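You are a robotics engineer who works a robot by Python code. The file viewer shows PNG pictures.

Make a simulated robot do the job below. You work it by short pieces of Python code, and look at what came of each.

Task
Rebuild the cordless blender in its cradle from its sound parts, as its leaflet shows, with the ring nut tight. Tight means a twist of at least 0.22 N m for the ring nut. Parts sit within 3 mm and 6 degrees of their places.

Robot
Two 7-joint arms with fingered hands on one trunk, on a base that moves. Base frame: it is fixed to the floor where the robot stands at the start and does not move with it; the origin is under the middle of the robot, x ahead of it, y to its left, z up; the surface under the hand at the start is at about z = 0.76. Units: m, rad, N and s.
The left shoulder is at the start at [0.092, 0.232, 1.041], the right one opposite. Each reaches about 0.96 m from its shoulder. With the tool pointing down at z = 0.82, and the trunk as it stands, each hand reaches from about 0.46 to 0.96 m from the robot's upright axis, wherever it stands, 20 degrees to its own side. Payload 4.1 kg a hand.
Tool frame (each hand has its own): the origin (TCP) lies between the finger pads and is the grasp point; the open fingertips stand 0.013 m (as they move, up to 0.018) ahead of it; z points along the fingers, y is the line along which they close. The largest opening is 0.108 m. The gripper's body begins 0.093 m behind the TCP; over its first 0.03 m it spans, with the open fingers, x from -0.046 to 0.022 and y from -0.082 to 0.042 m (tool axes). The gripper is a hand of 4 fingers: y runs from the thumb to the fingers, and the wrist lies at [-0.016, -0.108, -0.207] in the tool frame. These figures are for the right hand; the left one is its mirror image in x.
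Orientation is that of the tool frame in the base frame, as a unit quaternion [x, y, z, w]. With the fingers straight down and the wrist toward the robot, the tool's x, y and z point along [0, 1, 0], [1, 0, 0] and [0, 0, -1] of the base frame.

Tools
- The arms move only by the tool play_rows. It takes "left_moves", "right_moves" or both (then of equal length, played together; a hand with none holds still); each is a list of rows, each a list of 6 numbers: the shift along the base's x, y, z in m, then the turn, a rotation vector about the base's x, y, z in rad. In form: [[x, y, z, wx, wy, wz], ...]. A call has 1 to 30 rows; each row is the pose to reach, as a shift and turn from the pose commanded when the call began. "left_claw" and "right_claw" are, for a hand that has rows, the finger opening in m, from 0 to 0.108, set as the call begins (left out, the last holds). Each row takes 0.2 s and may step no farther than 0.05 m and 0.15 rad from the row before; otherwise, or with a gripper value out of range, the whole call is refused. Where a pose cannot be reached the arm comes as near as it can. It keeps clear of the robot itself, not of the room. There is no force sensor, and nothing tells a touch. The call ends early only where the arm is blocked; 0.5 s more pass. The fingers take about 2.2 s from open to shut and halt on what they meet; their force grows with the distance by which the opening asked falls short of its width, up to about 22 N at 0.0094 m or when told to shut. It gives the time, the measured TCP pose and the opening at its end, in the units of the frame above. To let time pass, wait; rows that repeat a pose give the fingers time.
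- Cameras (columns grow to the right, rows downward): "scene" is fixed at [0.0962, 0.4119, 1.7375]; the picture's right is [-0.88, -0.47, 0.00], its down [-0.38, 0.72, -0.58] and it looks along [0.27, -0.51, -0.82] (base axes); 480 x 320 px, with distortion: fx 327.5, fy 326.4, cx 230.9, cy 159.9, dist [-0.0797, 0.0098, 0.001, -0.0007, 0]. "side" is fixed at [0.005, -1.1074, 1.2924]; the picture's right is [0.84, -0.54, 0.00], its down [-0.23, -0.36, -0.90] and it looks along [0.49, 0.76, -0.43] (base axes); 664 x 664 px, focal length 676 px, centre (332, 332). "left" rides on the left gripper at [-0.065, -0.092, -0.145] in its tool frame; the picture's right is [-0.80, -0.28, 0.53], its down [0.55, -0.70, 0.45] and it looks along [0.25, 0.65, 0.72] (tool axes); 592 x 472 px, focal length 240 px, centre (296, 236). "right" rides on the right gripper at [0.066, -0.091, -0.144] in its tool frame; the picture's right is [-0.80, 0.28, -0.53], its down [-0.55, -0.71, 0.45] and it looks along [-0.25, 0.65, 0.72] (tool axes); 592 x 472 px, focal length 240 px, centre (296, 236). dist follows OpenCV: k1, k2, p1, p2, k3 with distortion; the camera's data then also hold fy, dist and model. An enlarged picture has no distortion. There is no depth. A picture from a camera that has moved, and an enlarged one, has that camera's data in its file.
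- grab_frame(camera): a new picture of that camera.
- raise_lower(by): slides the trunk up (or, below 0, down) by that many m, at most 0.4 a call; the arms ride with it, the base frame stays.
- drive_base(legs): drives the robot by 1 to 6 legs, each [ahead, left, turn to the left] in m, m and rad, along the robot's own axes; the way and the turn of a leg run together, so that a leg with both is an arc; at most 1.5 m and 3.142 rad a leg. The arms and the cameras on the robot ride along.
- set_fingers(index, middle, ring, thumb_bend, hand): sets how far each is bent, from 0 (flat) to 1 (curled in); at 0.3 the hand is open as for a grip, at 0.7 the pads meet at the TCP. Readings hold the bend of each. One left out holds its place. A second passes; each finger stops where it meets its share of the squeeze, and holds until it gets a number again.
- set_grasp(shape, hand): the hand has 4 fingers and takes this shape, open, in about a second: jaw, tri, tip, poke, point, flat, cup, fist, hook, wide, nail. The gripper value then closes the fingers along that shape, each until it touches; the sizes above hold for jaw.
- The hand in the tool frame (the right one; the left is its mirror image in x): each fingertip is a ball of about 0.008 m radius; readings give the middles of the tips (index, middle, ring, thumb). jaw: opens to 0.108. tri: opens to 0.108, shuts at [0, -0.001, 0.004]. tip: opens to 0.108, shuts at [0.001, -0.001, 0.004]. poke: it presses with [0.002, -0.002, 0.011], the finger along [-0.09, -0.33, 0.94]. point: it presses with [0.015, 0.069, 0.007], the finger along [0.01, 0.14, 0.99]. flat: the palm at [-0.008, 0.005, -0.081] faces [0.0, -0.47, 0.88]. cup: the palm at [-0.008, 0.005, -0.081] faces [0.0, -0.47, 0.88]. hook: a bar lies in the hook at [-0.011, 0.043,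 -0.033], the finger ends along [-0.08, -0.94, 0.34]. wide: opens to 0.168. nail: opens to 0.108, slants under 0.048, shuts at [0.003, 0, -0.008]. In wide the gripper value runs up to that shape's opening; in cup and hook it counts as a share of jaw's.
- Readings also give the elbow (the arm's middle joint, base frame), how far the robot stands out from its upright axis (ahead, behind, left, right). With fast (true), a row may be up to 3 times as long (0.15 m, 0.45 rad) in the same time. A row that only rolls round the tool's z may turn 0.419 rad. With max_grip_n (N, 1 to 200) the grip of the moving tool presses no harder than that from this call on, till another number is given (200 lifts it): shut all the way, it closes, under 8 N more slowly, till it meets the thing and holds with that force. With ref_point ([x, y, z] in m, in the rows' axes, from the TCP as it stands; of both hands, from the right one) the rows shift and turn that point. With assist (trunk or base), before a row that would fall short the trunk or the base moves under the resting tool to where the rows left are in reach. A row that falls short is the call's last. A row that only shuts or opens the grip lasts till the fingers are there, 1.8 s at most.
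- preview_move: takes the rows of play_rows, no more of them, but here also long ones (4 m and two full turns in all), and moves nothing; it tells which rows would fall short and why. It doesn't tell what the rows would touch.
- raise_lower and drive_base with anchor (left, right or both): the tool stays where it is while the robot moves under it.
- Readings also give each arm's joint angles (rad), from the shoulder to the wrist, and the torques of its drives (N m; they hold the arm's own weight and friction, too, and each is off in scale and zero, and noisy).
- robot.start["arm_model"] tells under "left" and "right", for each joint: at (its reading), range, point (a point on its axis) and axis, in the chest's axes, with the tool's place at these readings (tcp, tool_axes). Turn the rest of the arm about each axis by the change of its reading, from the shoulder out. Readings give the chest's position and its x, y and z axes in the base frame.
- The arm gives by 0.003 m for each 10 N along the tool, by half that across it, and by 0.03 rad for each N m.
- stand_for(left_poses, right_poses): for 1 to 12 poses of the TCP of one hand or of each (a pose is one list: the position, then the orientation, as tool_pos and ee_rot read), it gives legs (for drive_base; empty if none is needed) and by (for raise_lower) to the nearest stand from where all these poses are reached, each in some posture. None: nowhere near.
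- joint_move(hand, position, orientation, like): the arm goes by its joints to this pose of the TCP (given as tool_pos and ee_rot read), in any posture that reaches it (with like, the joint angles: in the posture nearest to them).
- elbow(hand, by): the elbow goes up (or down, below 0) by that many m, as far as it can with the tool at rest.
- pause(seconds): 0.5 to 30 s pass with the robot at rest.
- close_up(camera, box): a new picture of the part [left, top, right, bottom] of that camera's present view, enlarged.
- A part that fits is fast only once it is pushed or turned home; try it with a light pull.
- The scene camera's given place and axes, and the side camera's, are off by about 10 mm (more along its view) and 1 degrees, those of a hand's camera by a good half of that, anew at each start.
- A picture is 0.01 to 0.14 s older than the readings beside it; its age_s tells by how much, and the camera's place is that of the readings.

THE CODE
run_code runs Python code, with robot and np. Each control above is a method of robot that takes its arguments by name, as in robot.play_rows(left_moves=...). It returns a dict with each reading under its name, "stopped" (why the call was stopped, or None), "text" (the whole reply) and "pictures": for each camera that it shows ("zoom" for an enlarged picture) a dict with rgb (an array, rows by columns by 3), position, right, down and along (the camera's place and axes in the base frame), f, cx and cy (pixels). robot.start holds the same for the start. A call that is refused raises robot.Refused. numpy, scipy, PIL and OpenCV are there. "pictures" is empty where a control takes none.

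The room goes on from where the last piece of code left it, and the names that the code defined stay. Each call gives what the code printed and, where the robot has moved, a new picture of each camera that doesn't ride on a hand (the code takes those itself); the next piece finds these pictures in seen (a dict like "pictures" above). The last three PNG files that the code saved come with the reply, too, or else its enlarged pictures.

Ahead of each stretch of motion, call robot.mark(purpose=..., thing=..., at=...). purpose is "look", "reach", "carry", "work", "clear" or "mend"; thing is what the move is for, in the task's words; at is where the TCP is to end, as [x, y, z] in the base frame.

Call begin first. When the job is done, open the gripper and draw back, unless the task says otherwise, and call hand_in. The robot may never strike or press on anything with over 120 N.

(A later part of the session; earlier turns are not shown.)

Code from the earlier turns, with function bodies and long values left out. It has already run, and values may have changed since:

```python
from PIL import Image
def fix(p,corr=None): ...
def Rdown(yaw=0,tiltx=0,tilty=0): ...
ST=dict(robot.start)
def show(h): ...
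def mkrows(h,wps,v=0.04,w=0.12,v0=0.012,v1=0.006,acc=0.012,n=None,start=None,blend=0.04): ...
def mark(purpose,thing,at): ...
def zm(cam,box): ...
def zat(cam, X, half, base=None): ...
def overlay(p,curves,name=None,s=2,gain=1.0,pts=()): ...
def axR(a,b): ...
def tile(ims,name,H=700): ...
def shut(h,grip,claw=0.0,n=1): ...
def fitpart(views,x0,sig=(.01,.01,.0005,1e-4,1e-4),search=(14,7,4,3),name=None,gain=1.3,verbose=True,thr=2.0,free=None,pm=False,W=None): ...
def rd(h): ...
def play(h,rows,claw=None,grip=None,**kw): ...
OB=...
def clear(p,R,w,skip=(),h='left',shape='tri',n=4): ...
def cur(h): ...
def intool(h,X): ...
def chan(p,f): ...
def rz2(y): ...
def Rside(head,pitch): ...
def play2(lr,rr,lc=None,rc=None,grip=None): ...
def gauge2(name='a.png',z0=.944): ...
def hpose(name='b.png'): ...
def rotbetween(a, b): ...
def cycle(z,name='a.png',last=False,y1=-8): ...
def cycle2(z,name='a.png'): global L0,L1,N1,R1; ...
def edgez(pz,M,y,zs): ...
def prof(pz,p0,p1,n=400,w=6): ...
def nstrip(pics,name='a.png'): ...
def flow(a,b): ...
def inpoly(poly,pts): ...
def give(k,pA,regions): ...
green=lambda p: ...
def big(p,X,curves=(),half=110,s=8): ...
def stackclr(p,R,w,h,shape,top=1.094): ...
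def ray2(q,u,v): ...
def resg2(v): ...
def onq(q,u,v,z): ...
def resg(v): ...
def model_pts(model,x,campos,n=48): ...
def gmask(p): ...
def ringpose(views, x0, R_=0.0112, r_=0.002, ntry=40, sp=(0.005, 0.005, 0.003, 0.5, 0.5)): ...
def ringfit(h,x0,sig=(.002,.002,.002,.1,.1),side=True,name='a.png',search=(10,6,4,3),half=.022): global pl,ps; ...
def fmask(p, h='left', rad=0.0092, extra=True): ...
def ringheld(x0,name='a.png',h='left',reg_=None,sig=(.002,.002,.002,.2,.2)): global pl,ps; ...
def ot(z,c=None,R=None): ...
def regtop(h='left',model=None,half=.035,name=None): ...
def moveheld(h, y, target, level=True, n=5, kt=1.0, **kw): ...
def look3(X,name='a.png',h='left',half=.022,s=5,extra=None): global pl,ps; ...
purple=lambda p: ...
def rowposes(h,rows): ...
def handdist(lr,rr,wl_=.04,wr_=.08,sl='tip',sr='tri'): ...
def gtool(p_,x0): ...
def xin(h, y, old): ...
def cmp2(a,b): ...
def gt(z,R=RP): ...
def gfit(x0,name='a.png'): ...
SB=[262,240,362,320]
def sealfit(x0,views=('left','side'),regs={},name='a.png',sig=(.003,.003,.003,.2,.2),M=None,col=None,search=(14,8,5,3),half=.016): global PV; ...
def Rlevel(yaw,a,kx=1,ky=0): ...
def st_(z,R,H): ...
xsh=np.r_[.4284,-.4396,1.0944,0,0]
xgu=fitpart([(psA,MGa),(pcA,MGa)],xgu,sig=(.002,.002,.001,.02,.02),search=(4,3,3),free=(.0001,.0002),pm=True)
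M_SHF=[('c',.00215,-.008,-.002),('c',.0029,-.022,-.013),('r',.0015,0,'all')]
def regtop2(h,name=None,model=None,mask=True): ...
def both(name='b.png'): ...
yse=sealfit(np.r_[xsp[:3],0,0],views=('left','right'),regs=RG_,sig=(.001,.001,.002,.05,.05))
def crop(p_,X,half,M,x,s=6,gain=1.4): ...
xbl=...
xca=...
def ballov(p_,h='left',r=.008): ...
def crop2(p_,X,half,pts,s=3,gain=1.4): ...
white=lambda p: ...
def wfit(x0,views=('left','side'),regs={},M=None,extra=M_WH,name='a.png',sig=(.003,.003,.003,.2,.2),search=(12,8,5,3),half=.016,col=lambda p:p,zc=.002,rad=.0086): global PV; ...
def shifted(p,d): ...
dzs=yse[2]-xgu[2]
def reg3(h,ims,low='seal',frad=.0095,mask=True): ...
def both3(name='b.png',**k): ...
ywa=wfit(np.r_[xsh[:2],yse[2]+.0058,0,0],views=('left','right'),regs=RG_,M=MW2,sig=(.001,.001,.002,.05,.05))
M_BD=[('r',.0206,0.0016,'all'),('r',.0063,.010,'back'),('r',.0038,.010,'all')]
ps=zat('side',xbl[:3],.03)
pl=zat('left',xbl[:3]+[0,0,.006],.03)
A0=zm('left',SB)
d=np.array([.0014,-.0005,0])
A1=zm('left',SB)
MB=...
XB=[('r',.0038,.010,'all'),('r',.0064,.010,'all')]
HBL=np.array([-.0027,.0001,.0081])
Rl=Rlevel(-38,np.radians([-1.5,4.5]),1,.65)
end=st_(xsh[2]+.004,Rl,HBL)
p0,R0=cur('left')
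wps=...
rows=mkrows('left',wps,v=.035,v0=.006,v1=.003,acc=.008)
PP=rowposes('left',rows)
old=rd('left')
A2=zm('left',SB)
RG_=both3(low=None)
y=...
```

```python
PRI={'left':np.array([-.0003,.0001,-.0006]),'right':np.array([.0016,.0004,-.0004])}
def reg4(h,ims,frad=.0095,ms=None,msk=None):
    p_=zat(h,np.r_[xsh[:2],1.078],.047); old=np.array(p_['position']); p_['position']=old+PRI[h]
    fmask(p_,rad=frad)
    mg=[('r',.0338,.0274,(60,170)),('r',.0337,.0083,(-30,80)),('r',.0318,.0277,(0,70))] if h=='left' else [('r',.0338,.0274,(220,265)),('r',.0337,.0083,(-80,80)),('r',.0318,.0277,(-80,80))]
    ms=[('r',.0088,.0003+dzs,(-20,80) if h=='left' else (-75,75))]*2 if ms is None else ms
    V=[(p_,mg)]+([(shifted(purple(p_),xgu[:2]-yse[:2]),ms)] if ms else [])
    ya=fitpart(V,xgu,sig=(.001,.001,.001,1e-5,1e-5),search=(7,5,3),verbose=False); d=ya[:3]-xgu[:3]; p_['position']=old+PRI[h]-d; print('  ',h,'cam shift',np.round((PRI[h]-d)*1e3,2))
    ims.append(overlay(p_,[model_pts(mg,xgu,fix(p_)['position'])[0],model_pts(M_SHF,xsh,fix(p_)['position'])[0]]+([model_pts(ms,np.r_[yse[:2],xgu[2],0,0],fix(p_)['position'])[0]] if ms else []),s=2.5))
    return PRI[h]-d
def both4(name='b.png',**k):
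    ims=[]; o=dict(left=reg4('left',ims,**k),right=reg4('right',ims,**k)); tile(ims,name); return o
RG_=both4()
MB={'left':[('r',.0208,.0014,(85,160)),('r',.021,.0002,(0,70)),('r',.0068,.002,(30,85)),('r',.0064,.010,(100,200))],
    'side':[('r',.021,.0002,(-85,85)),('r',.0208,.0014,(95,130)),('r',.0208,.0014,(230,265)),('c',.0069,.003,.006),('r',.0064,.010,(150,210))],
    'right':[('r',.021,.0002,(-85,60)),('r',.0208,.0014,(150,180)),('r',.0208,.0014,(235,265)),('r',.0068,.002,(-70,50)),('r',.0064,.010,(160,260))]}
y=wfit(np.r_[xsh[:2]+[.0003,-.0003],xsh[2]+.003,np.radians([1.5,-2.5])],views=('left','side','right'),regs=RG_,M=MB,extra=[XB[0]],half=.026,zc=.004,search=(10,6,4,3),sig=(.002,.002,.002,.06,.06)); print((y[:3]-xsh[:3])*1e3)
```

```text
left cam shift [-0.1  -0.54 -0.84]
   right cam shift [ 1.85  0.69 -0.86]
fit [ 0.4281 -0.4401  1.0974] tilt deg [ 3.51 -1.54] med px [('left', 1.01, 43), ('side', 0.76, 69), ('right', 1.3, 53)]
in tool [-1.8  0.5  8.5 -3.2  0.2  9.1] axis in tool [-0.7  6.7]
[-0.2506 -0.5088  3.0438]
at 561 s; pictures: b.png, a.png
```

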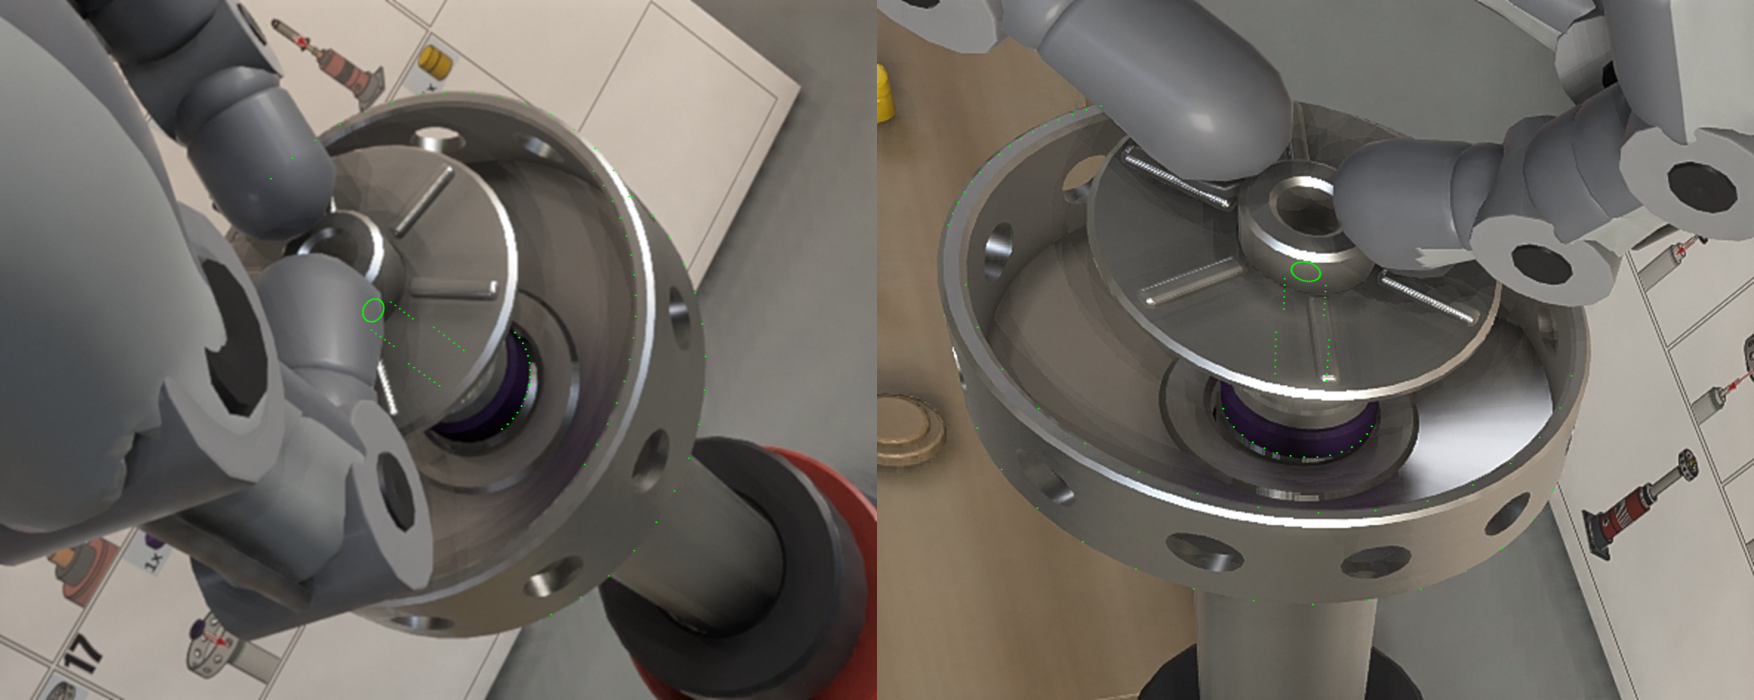

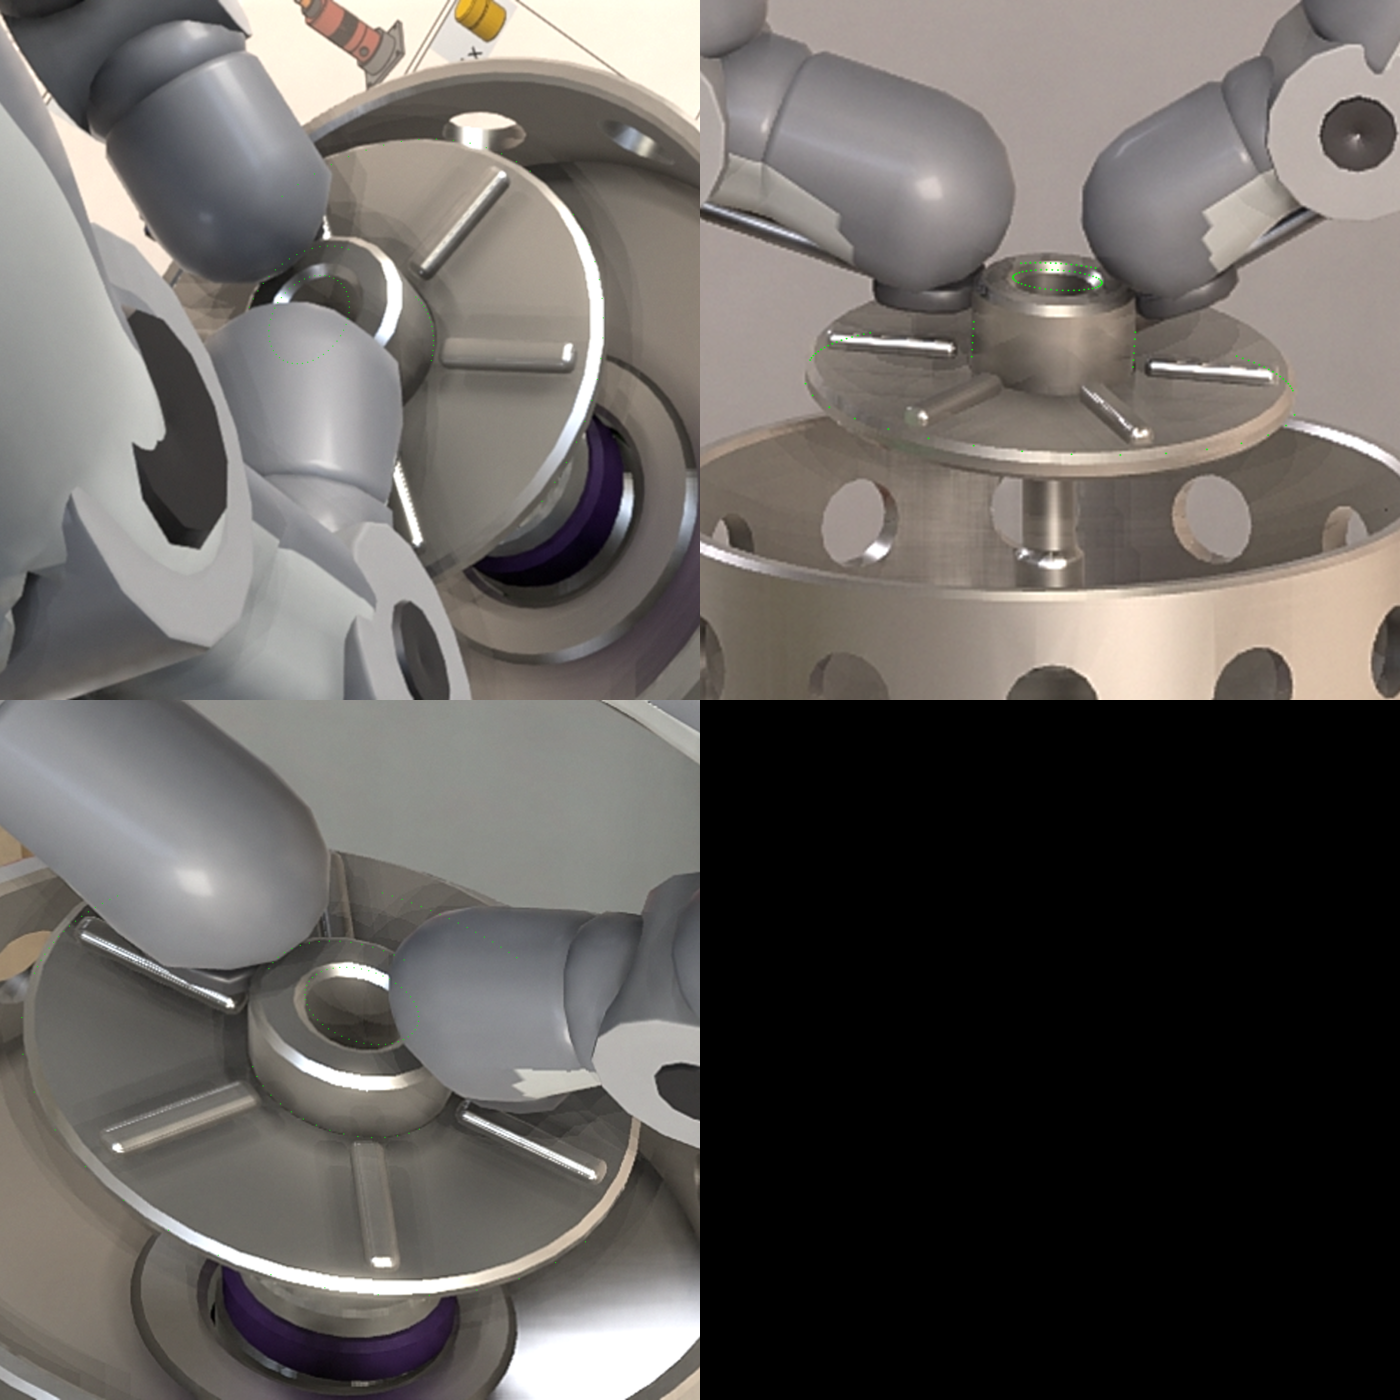

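```python
def refit(x0,M,extra,half,zc,search=(10,6,4,3),sig=(.002,.002,.002,.1,.1),name='a.png',col=lambda p:p):
    y=fitpart([(col(p_),M[p_['cam']]) for p_ in PV],x0,sig=sig,search=search); print('in tool',intool('left',y),'axis in tool',np.round(np.degrees(axR(y[3],y[4])[:,2]@rd('left')[1])[:2],1),'off',np.round((y[:3]-xsh[:3])*1e3,2))
    if name: tile([crop(p_,y[:3]+[0,0,zc],half*1.15,M[p_['cam']]+extra,y,s=2.5) for p_ in PV],name)
    return y
for t in ((1,-5),(-1,-8)): y=refit(np.r_[xsh[:2]+[.0002,.0005],xsh[2]+.003,np.radians(t)],MB,[XB[0]],.026,.004)
```

```text
fit [ 0.4281 -0.4401  1.0974] tilt deg [ 3.69 -1.63] med px [('left', 1.05, 43), ('side', 0.9, 69), ('right', 1.47, 54)]
in tool [-1.8  0.5  8.5 -3.2  0.1  9.1] axis in tool [-0.6  6.9] off [-0.27 -0.5   3.04]
fit [ 0.4283 -0.4401  1.0985] tilt deg [-1.72 -8.24] med px [('left', 1.47, 48), ('side', 0.66, 68), ('right', 1.31, 66)]
in tool [-1.8  0.7  7.5 -3.2  0.4  8. ] axis in tool [-9.1  6.7] off [-0.08 -0.52  4.08]
at 561 s; pictures: a.png
```

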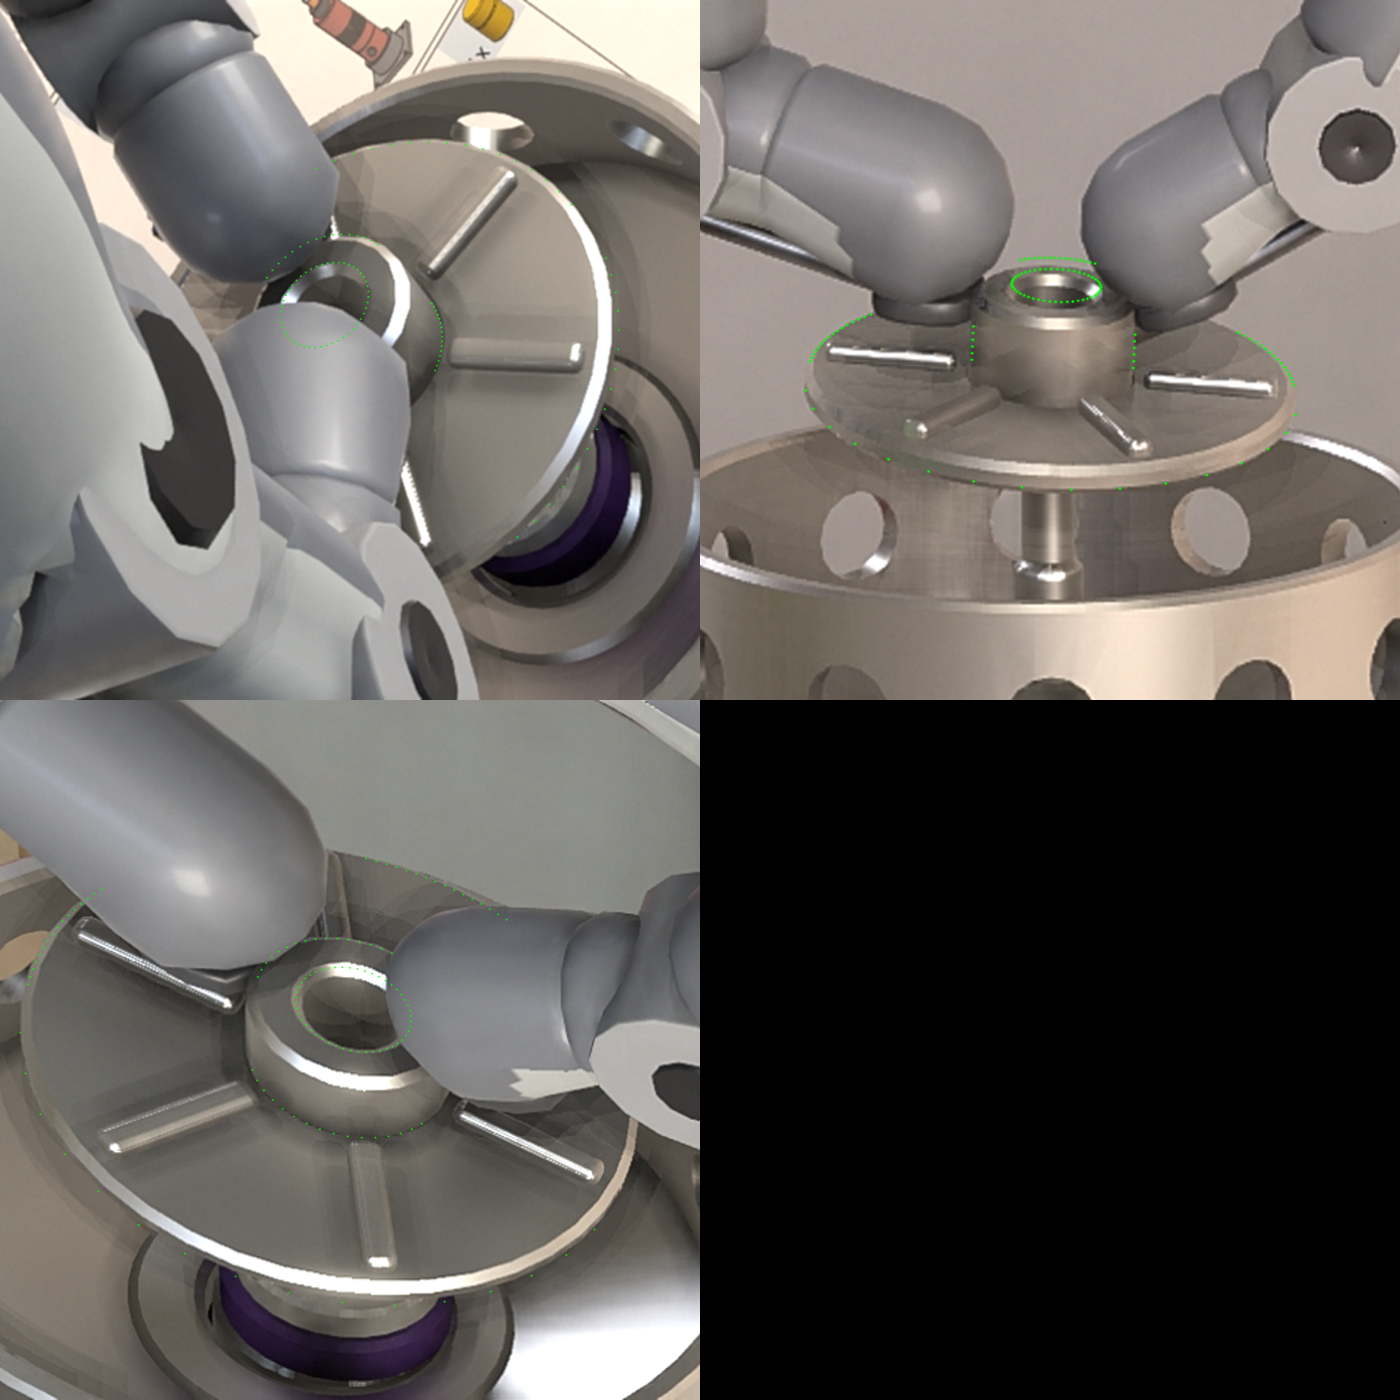

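```python
old=rd('left'); y[3:5]=np.radians([-1,-7.2]); y[2]=1.0982
d=np.array([.0001,.0006,0])
rows=[list(d+[0,0,-z])+[0,0,0] for z in (.001,.003,.005,.007,.009)]
play('left',rows); show('left')
A3=zm('left',SB)
RG_=both4()
for k in MB: MB[k]=[('r',.0205,)+it[2:] if it[:3]==('r',.021,.0002) else it for it in MB[k]]
y=wfit(y+np.r_[d,0,0]-[0,0,.009,0,0],views=('left','side','right'),regs=RG_,M=MB,extra=[XB[0]],half=.026,zc=.004,search=(10,6,4,3),sig=(.002,.002,.002,.06,.06)); print((y[:3]-xsh[:3])*1e3)
Image.fromarray(cmp2(A2,A3)).save('c.png')
```

```text
read-cmd mm [ 0.1 -0.3  1.6] mrad [-4.7  3.9  2.1]
left t 562.7 [ 0.4299 -0.4364  1.0974] ypr [-37.95  -2.92  -1.5 ] w 0.0035 nail q [ 1.57  0.35 -0.94  1.72  1.06 -1.48  0.96] elb [0.2937, -0.0351, 1.1605]
   left cam shift [-0.69 -0.71 -0.83]
   right cam shift [ 1.78  0.58 -0.78]
fit [ 0.4293 -0.439   1.0897] tilt deg [-1.24 -7.53] med px [('left', 0.43, 49), ('side', 0.79, 70), ('right', 0.84, 69)]
in tool [-2.2 -0.1  8.3 -2.3  0.8  7.8] axis in tool [-8.4  6.6]
[ 0.8889  0.5509 -4.6985]
at 563 s; pictures: scene, side, b.png, a.png, c.png
```

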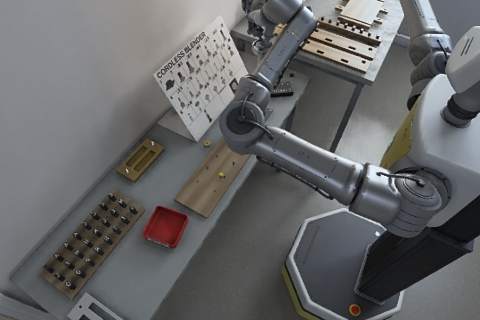

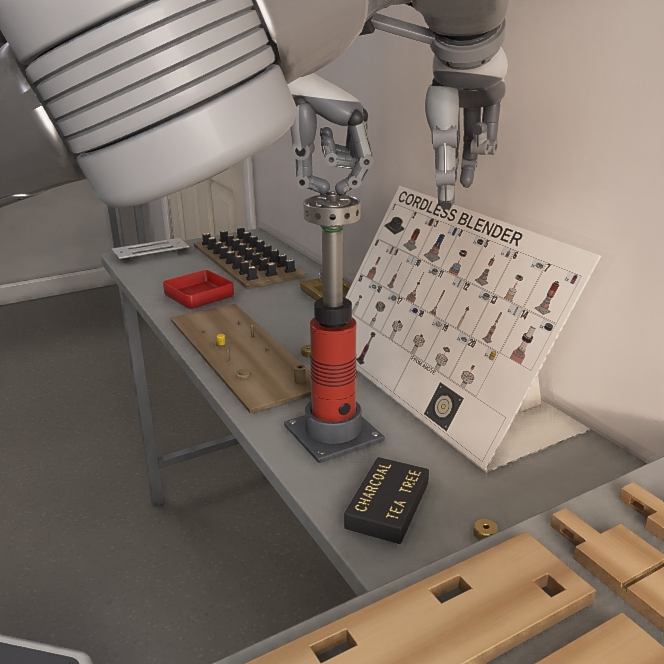

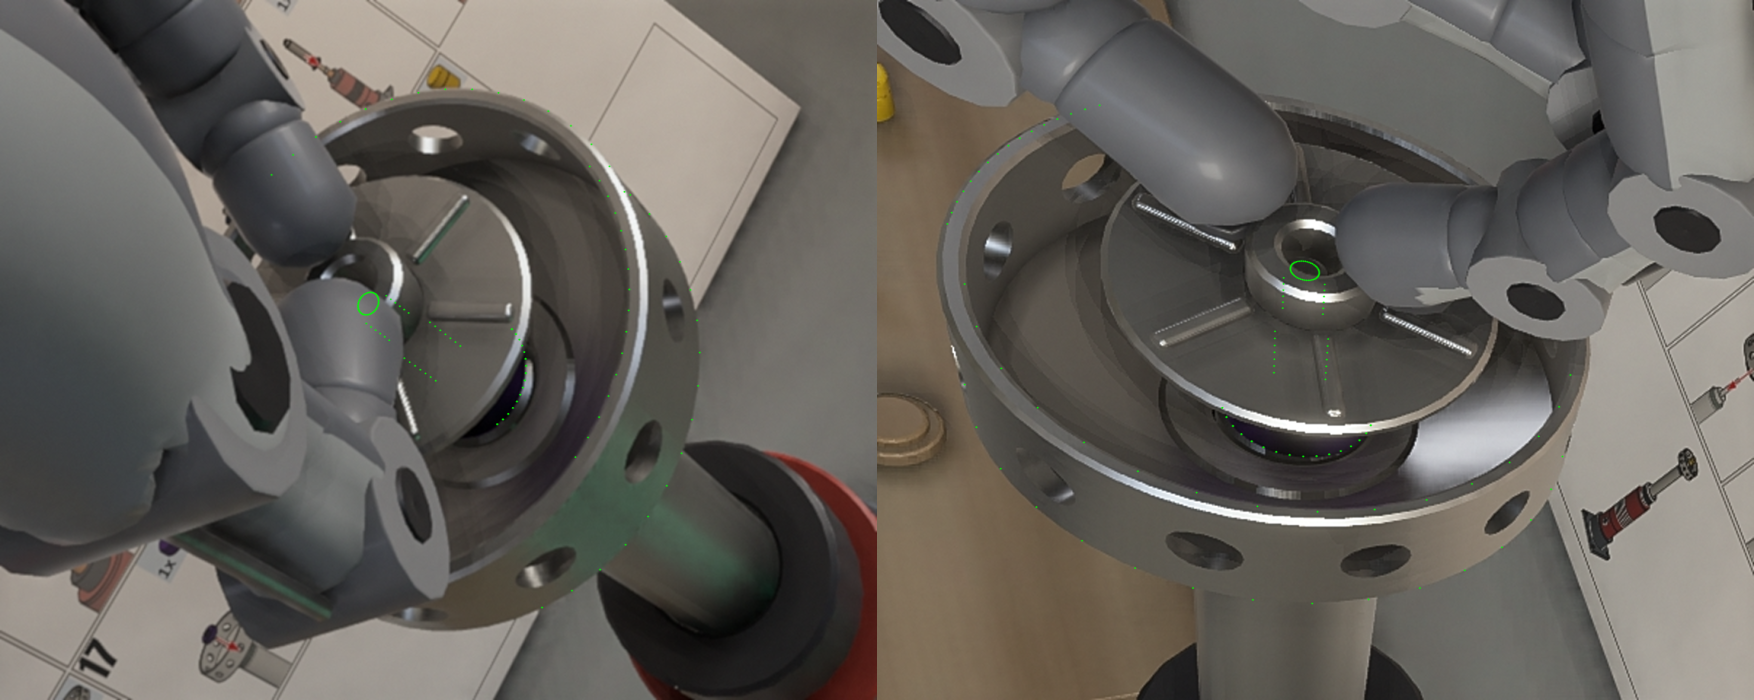

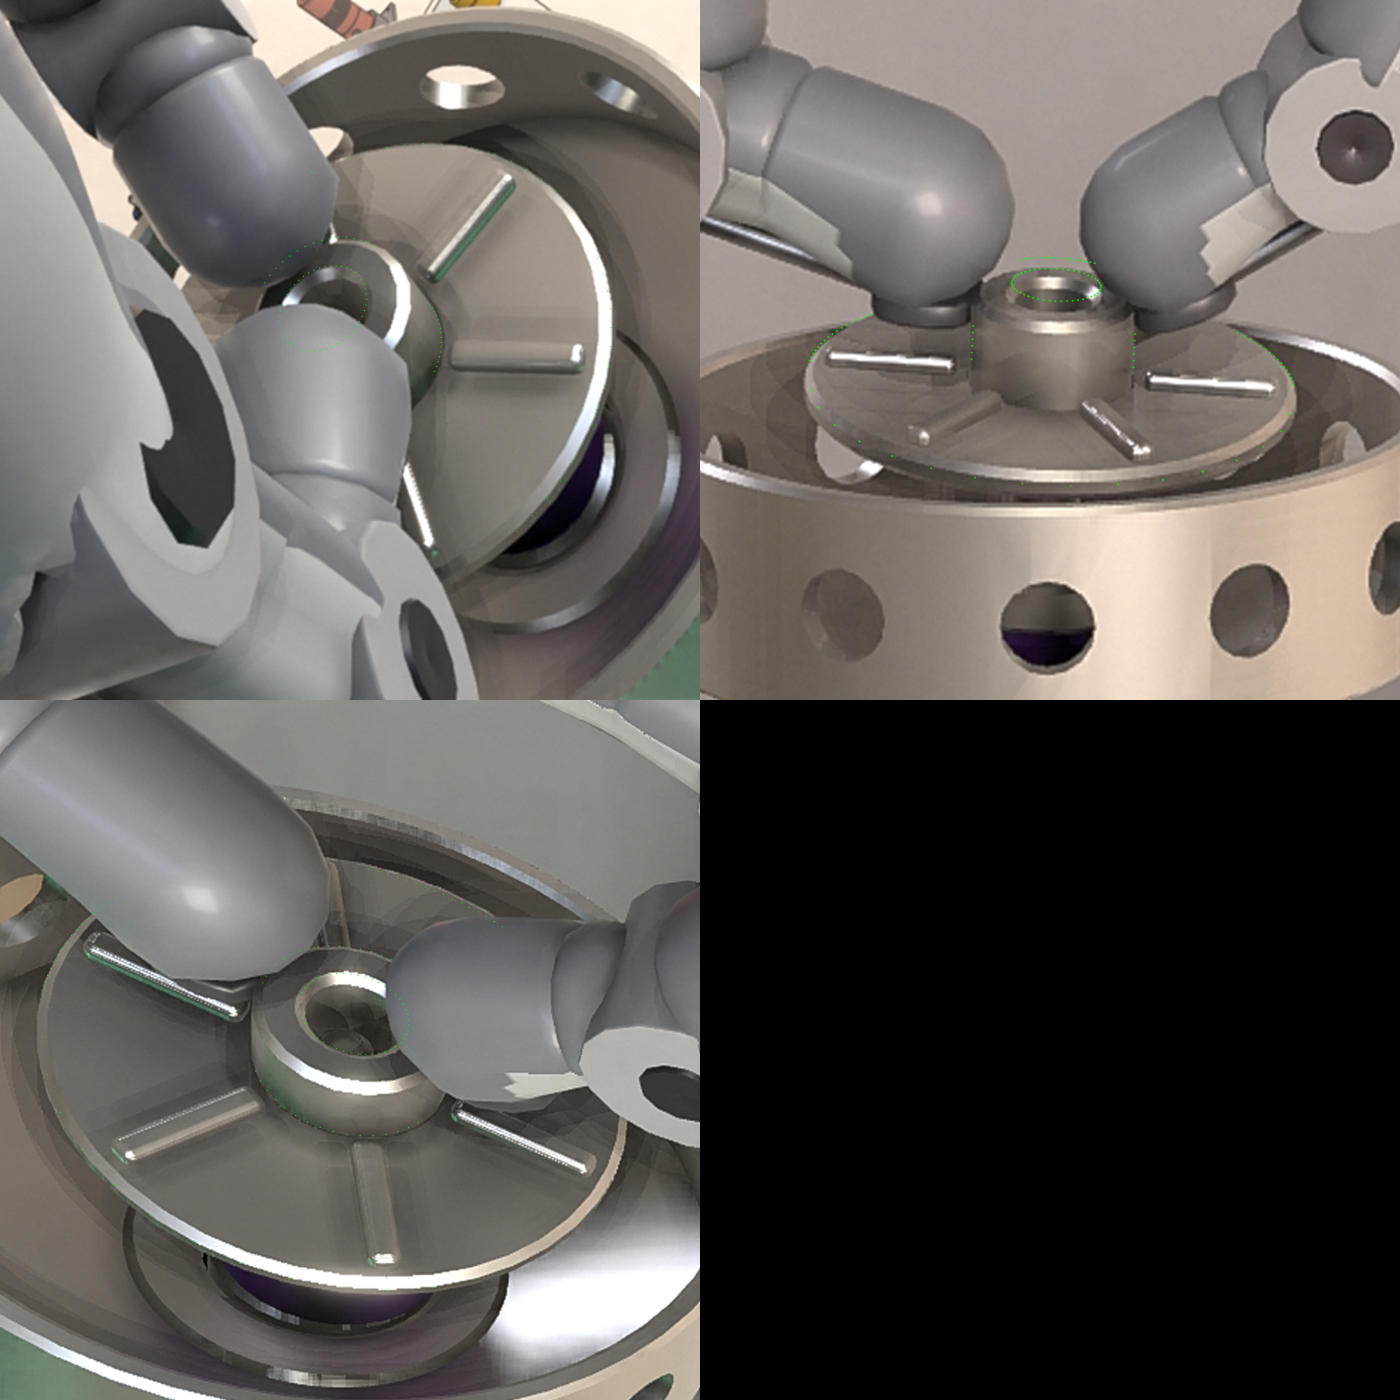

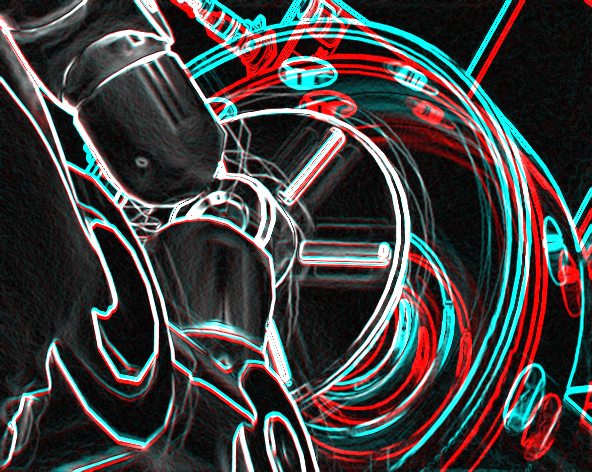

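```python
d=np.array([-.0007,-.0002,0])
rows=[list(d+[0,0,-z])+[0,0,0] for z in (.0015,.0035,.0055,.007,.0082)]
play('left',rows); show('left')
A4=zm('left',SB)
ps=zat('side',np.r_[xsh[:2],1.092],.04); pr=zat('right',np.r_[xsh[:2],1.087],.04)
tile([crop2(ps,np.r_[xsh[:2],1.092],.045,[],s=3),crop2(pr,np.r_[xsh[:2],1.087],.035,[],s=2)],'a.png')
Image.fromarray(cmp2(A3,A4)).save('c.png')
```

```text
read-cmd mm [ 0.4 -0.9  1.8] mrad [-3.9  2.1  2.1]
left t 564.4 [ 0.4292 -0.4366  1.0892] ypr [-37.95  -2.92  -1.5 ] w 0.0036 nail q [ 1.56  0.35 -0.95  1.73  1.05 -1.48  0.97] elb [0.2933, -0.0346, 1.1536]
at 564 s; pictures: scene, side, a.png, c.png
```

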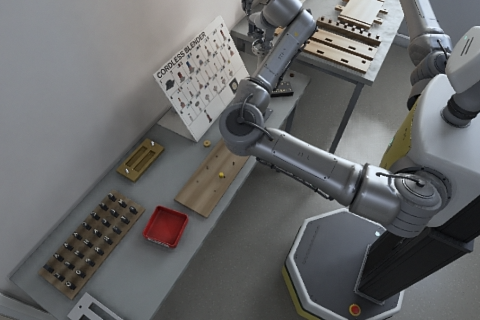

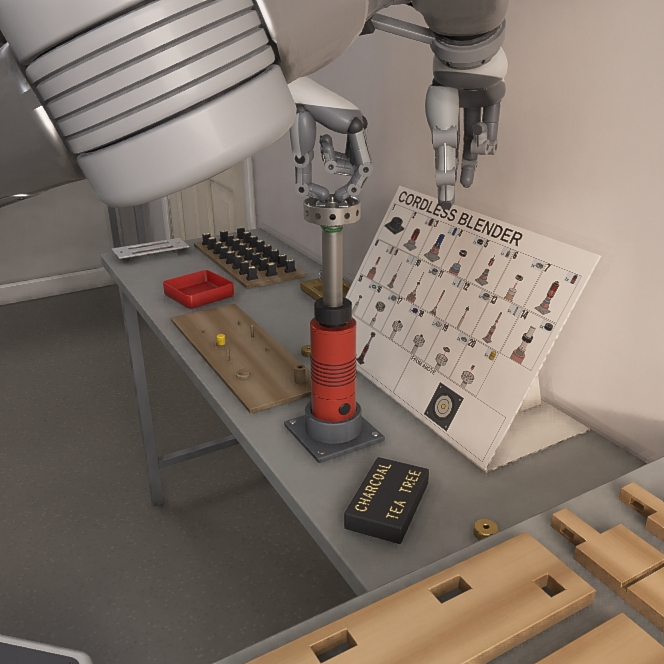

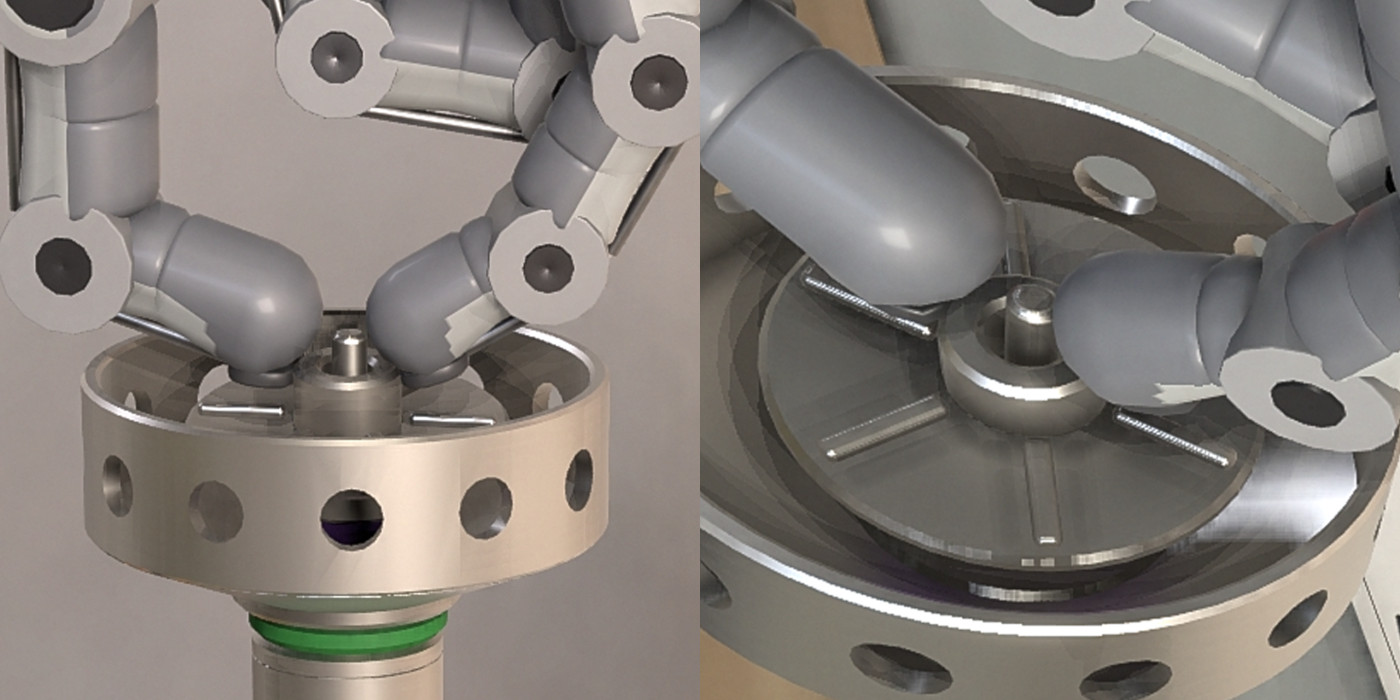

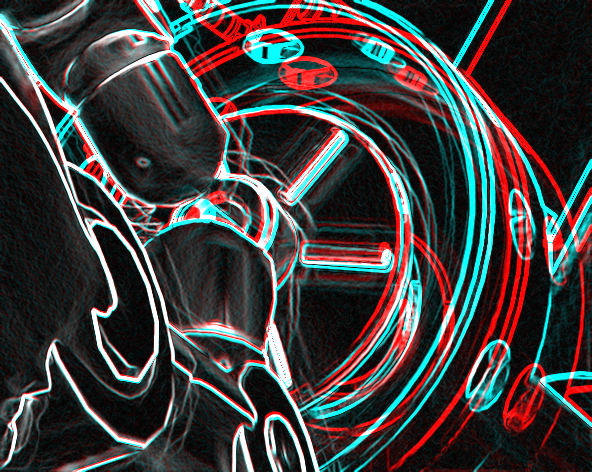

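```python
mark('clear','blade',list(cur('left')[0]+[0,0,.014]))
rows=[[0,0,-.0008,0,0,0]]*3+[[0,0,z,0,0,0] for z in (.002,.008,.014)]
play('left',rows,claw=.017); show('left')
RG_=both4(ms=[])
MB2={'left':[('r',.0208,.0014,(85,160)),('r',.0208,.0014,(0,70)),('r',.0068,.002,(10,85)),('r',.0064,.010,(100,200))],
    'side':[('c',.0069,.006,.009),('r',.0064,.010,(110,160)),('r',.0064,.010,(200,250))],
    'right':[('r',.0208,.0014,(-85,85)),('r',.0208,.0014,(95,160)),('r',.0208,.0014,(200,265)),('r',.0068,.002,(-70,70)),('r',.0064,.010,(200,260))]}
ybl=wfit(np.r_[xsh[:2],ywa[2]+.0038,0,0],views=('left','side','right'),regs=RG_,M=MB2,extra=[XB[0]],half=.026,zc=.004,search=(10,6,4,3),sig=(.001,.001,.002,.05,.05)); print((ybl[:3]-ywa[:3])*1e3)
```

```text
read-cmd mm [ 0.5 -1.9  1.3] mrad [-3.9  2.1  2.1]
left t 566.9 [ 0.4292 -0.4366  1.1032] ypr [-37.95  -2.92  -1.5 ] w 0.0169 nail q [ 1.58  0.35 -0.93  1.72  1.07 -1.49  0.96] elb [0.294, -0.0363, 1.1626]
   left cam shift [ 1.04  0.56 -0.12]
   right cam shift [ 1.7   0.24 -0.72]
fit [ 0.4284 -0.4397  1.0758] tilt deg [-1.47 -1.3 ] med px [('left', 0.75, 61), ('side', 2.77, 42), ('right', 0.89, 74)]
in tool [-1.1 -2.3 27.5 -2.2 -0.1 27.5] axis in tool [-3.5  2.7]
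[0.0486 0.4429 4.1498]
at 567 s; pictures: scene, side, b.png, a.png
```

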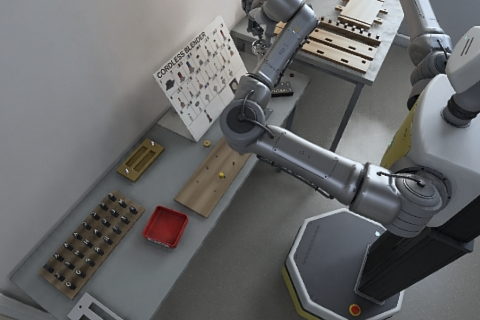

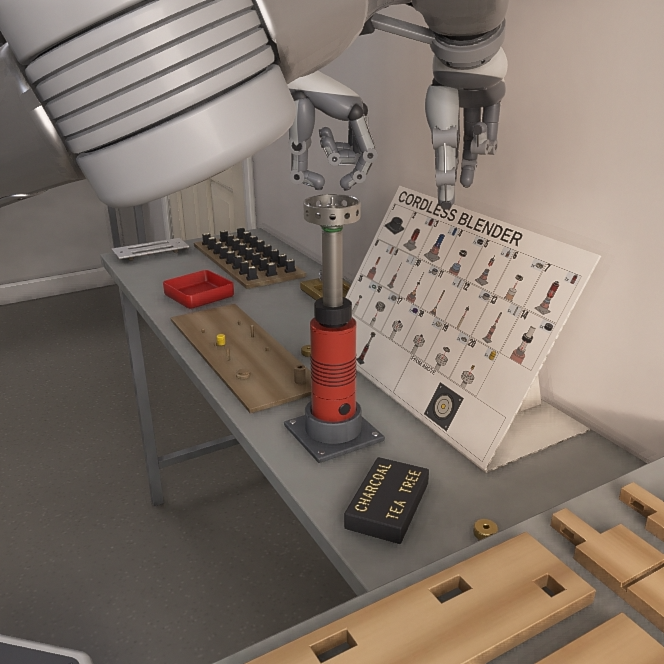

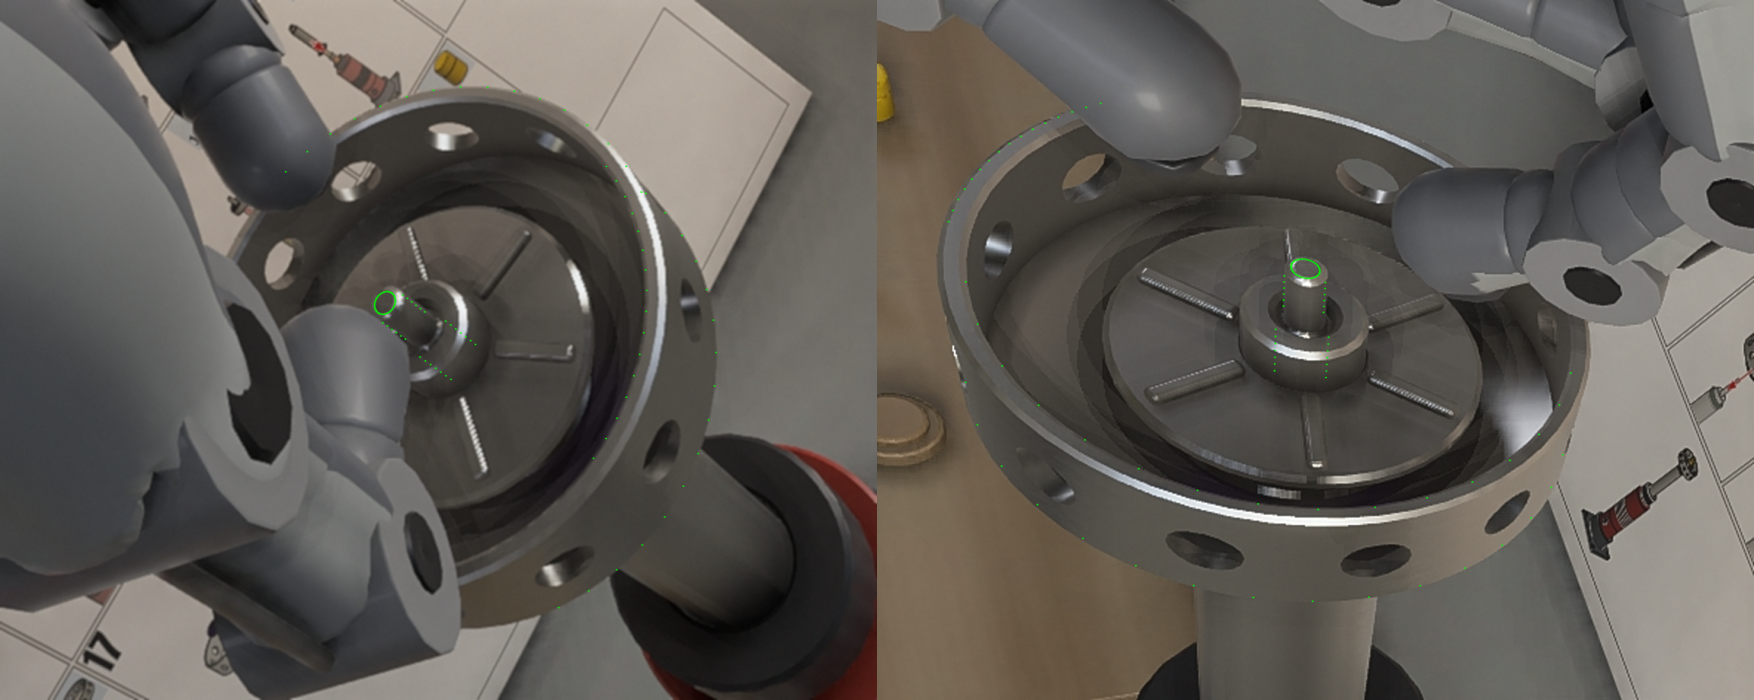

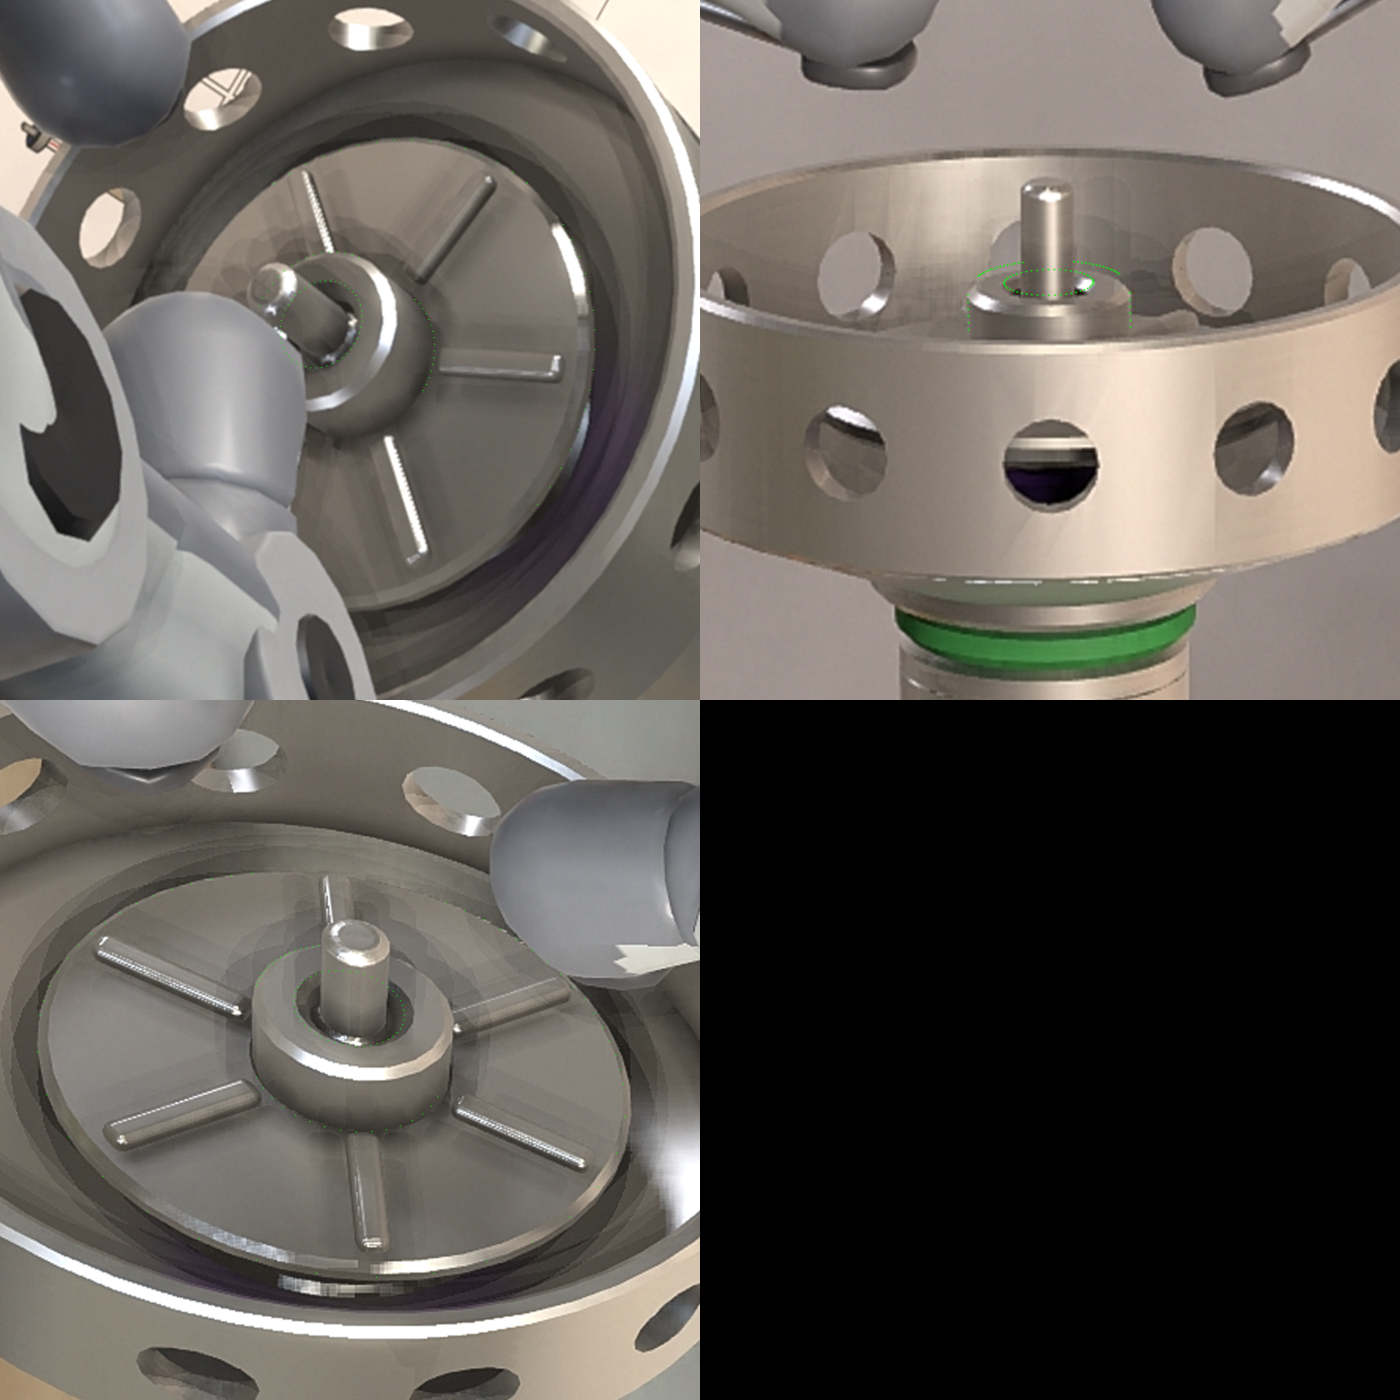

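```python
Rw=Rdown(-38); HC=np.array([-.0022,-.0007,0])
pc_=np.r_[xca[:2],0]-Rw@HC; pc_[2]=.7807
p0,R0=cur('left')
wps=[(p0+[0,0,.008],R0),(np.array([.425,-.345,1.105]),Rw),(np.array([pc_[0],pc_[1]-.03,.87]),Rw),(pc_+[0,0,.035],Rw),(pc_+[0,0,.008],Rw)]
rows=mkrows('left',wps,v0=.006); print(len(rows))
PP=rowposes('left',rows); sc=[stackclr(p,R,.018,'left','tip') for p,R in PP]; print(sc)
OB.pop('blade',None); OB.pop('hub',None)
cl=[clear(p,R,.018,skip=('cap','shaftin'),shape='tip',n=1)[0] for p,R in PP[-8:]]; print(cl, clear(pc_+[0,0,.01],Rw,.018,skip=('cap',),shape='tip'))
assert min(sc)>3 and min(c[0] for c in cl)>2
mark('reach','cap',list(pc_))
play('left',rows); show('left'); print(ST['left_fingertips'])
yellow=lambda p:chan(p,lambda r,g,b:((r+g)/2-b)*2)
M_CA=[('r',.0066,0.0004,(-80,80)),('r',.0064,.0156,'back'),('c',.0068,.001,.014)]
pl=fmask(zat('left',xca[:3]+[0,0,.010],.022),rad=.0086,extra=True); ps=zat('side',xca[:3],.03)
yc=fitpart([(yellow(pl),M_CA)],xca,sig=(.003,.003,.0002,1e-5,1e-5),search=(16,10,5,3),free=(.0003,.0003),pm=True); print(intool('left',yc))
tile([crop2(pl,yc[:3]+[0,0,.012],.025,[ballov(pl),model_pts(M_CA,yc,fix(pl)['position'])[0]],s=3),crop2(ps,xca[:3]+[0,0,.016],.025,[ballov(ps),model_pts(M_CA,xca,fix(ps)['position'])[0]],s=4)],'a.png')
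```

```text
16
[6, 8, 12, 37, 60, 84, 109, 135, 160, 186, 212, 234, 249, 257, 257, 256]
[(147, 'coupeg'), (117, 'coupeg'), (90, 'coupeg'), (65, 'coupeg'), (49, 'pegc'), (30, 'pegc'), (16, 'pegc'), (10, 'pegc')] [(11, 'pegc'), (34, 'pegs'), (35, 'pegb'), (40, 'coupeg')]
  read-cmd mm [-0.6  0.1 -0.7] mrad [-0.1  5.1  4.3]
left t 570.6 [ 0.4063 -0.1076  0.7887] ypr [-38.01   0.    -0.  ] w 0.0171 nail q [ 0.73  0.96 -0.97  2.14  0.76 -1.08  0.64] elb [0.1321, 0.2511, 0.9703]
[[-0.0017, 0.0163, -0.0072], [0.0089, -0.004, -0.0512], [0.0271, -0.0082, -0.0603], [-0.0013, -0.0173, -0.0088]]
fit [ 0.4058 -0.1106  0.7683] tilt deg [ 0. -0.] med px [('left', 0.19, 40)]
[('r', 0.0067, 0.0004, (-80, 80)), ('r', 0.0066, 0.0157, 'back'), ('c', 0.0068, 0.001, 0.014)]
[-2.5  1.6 18.6 -2.7  1.5 20.4]
at 571 s; pictures: scene, side, a.png
```

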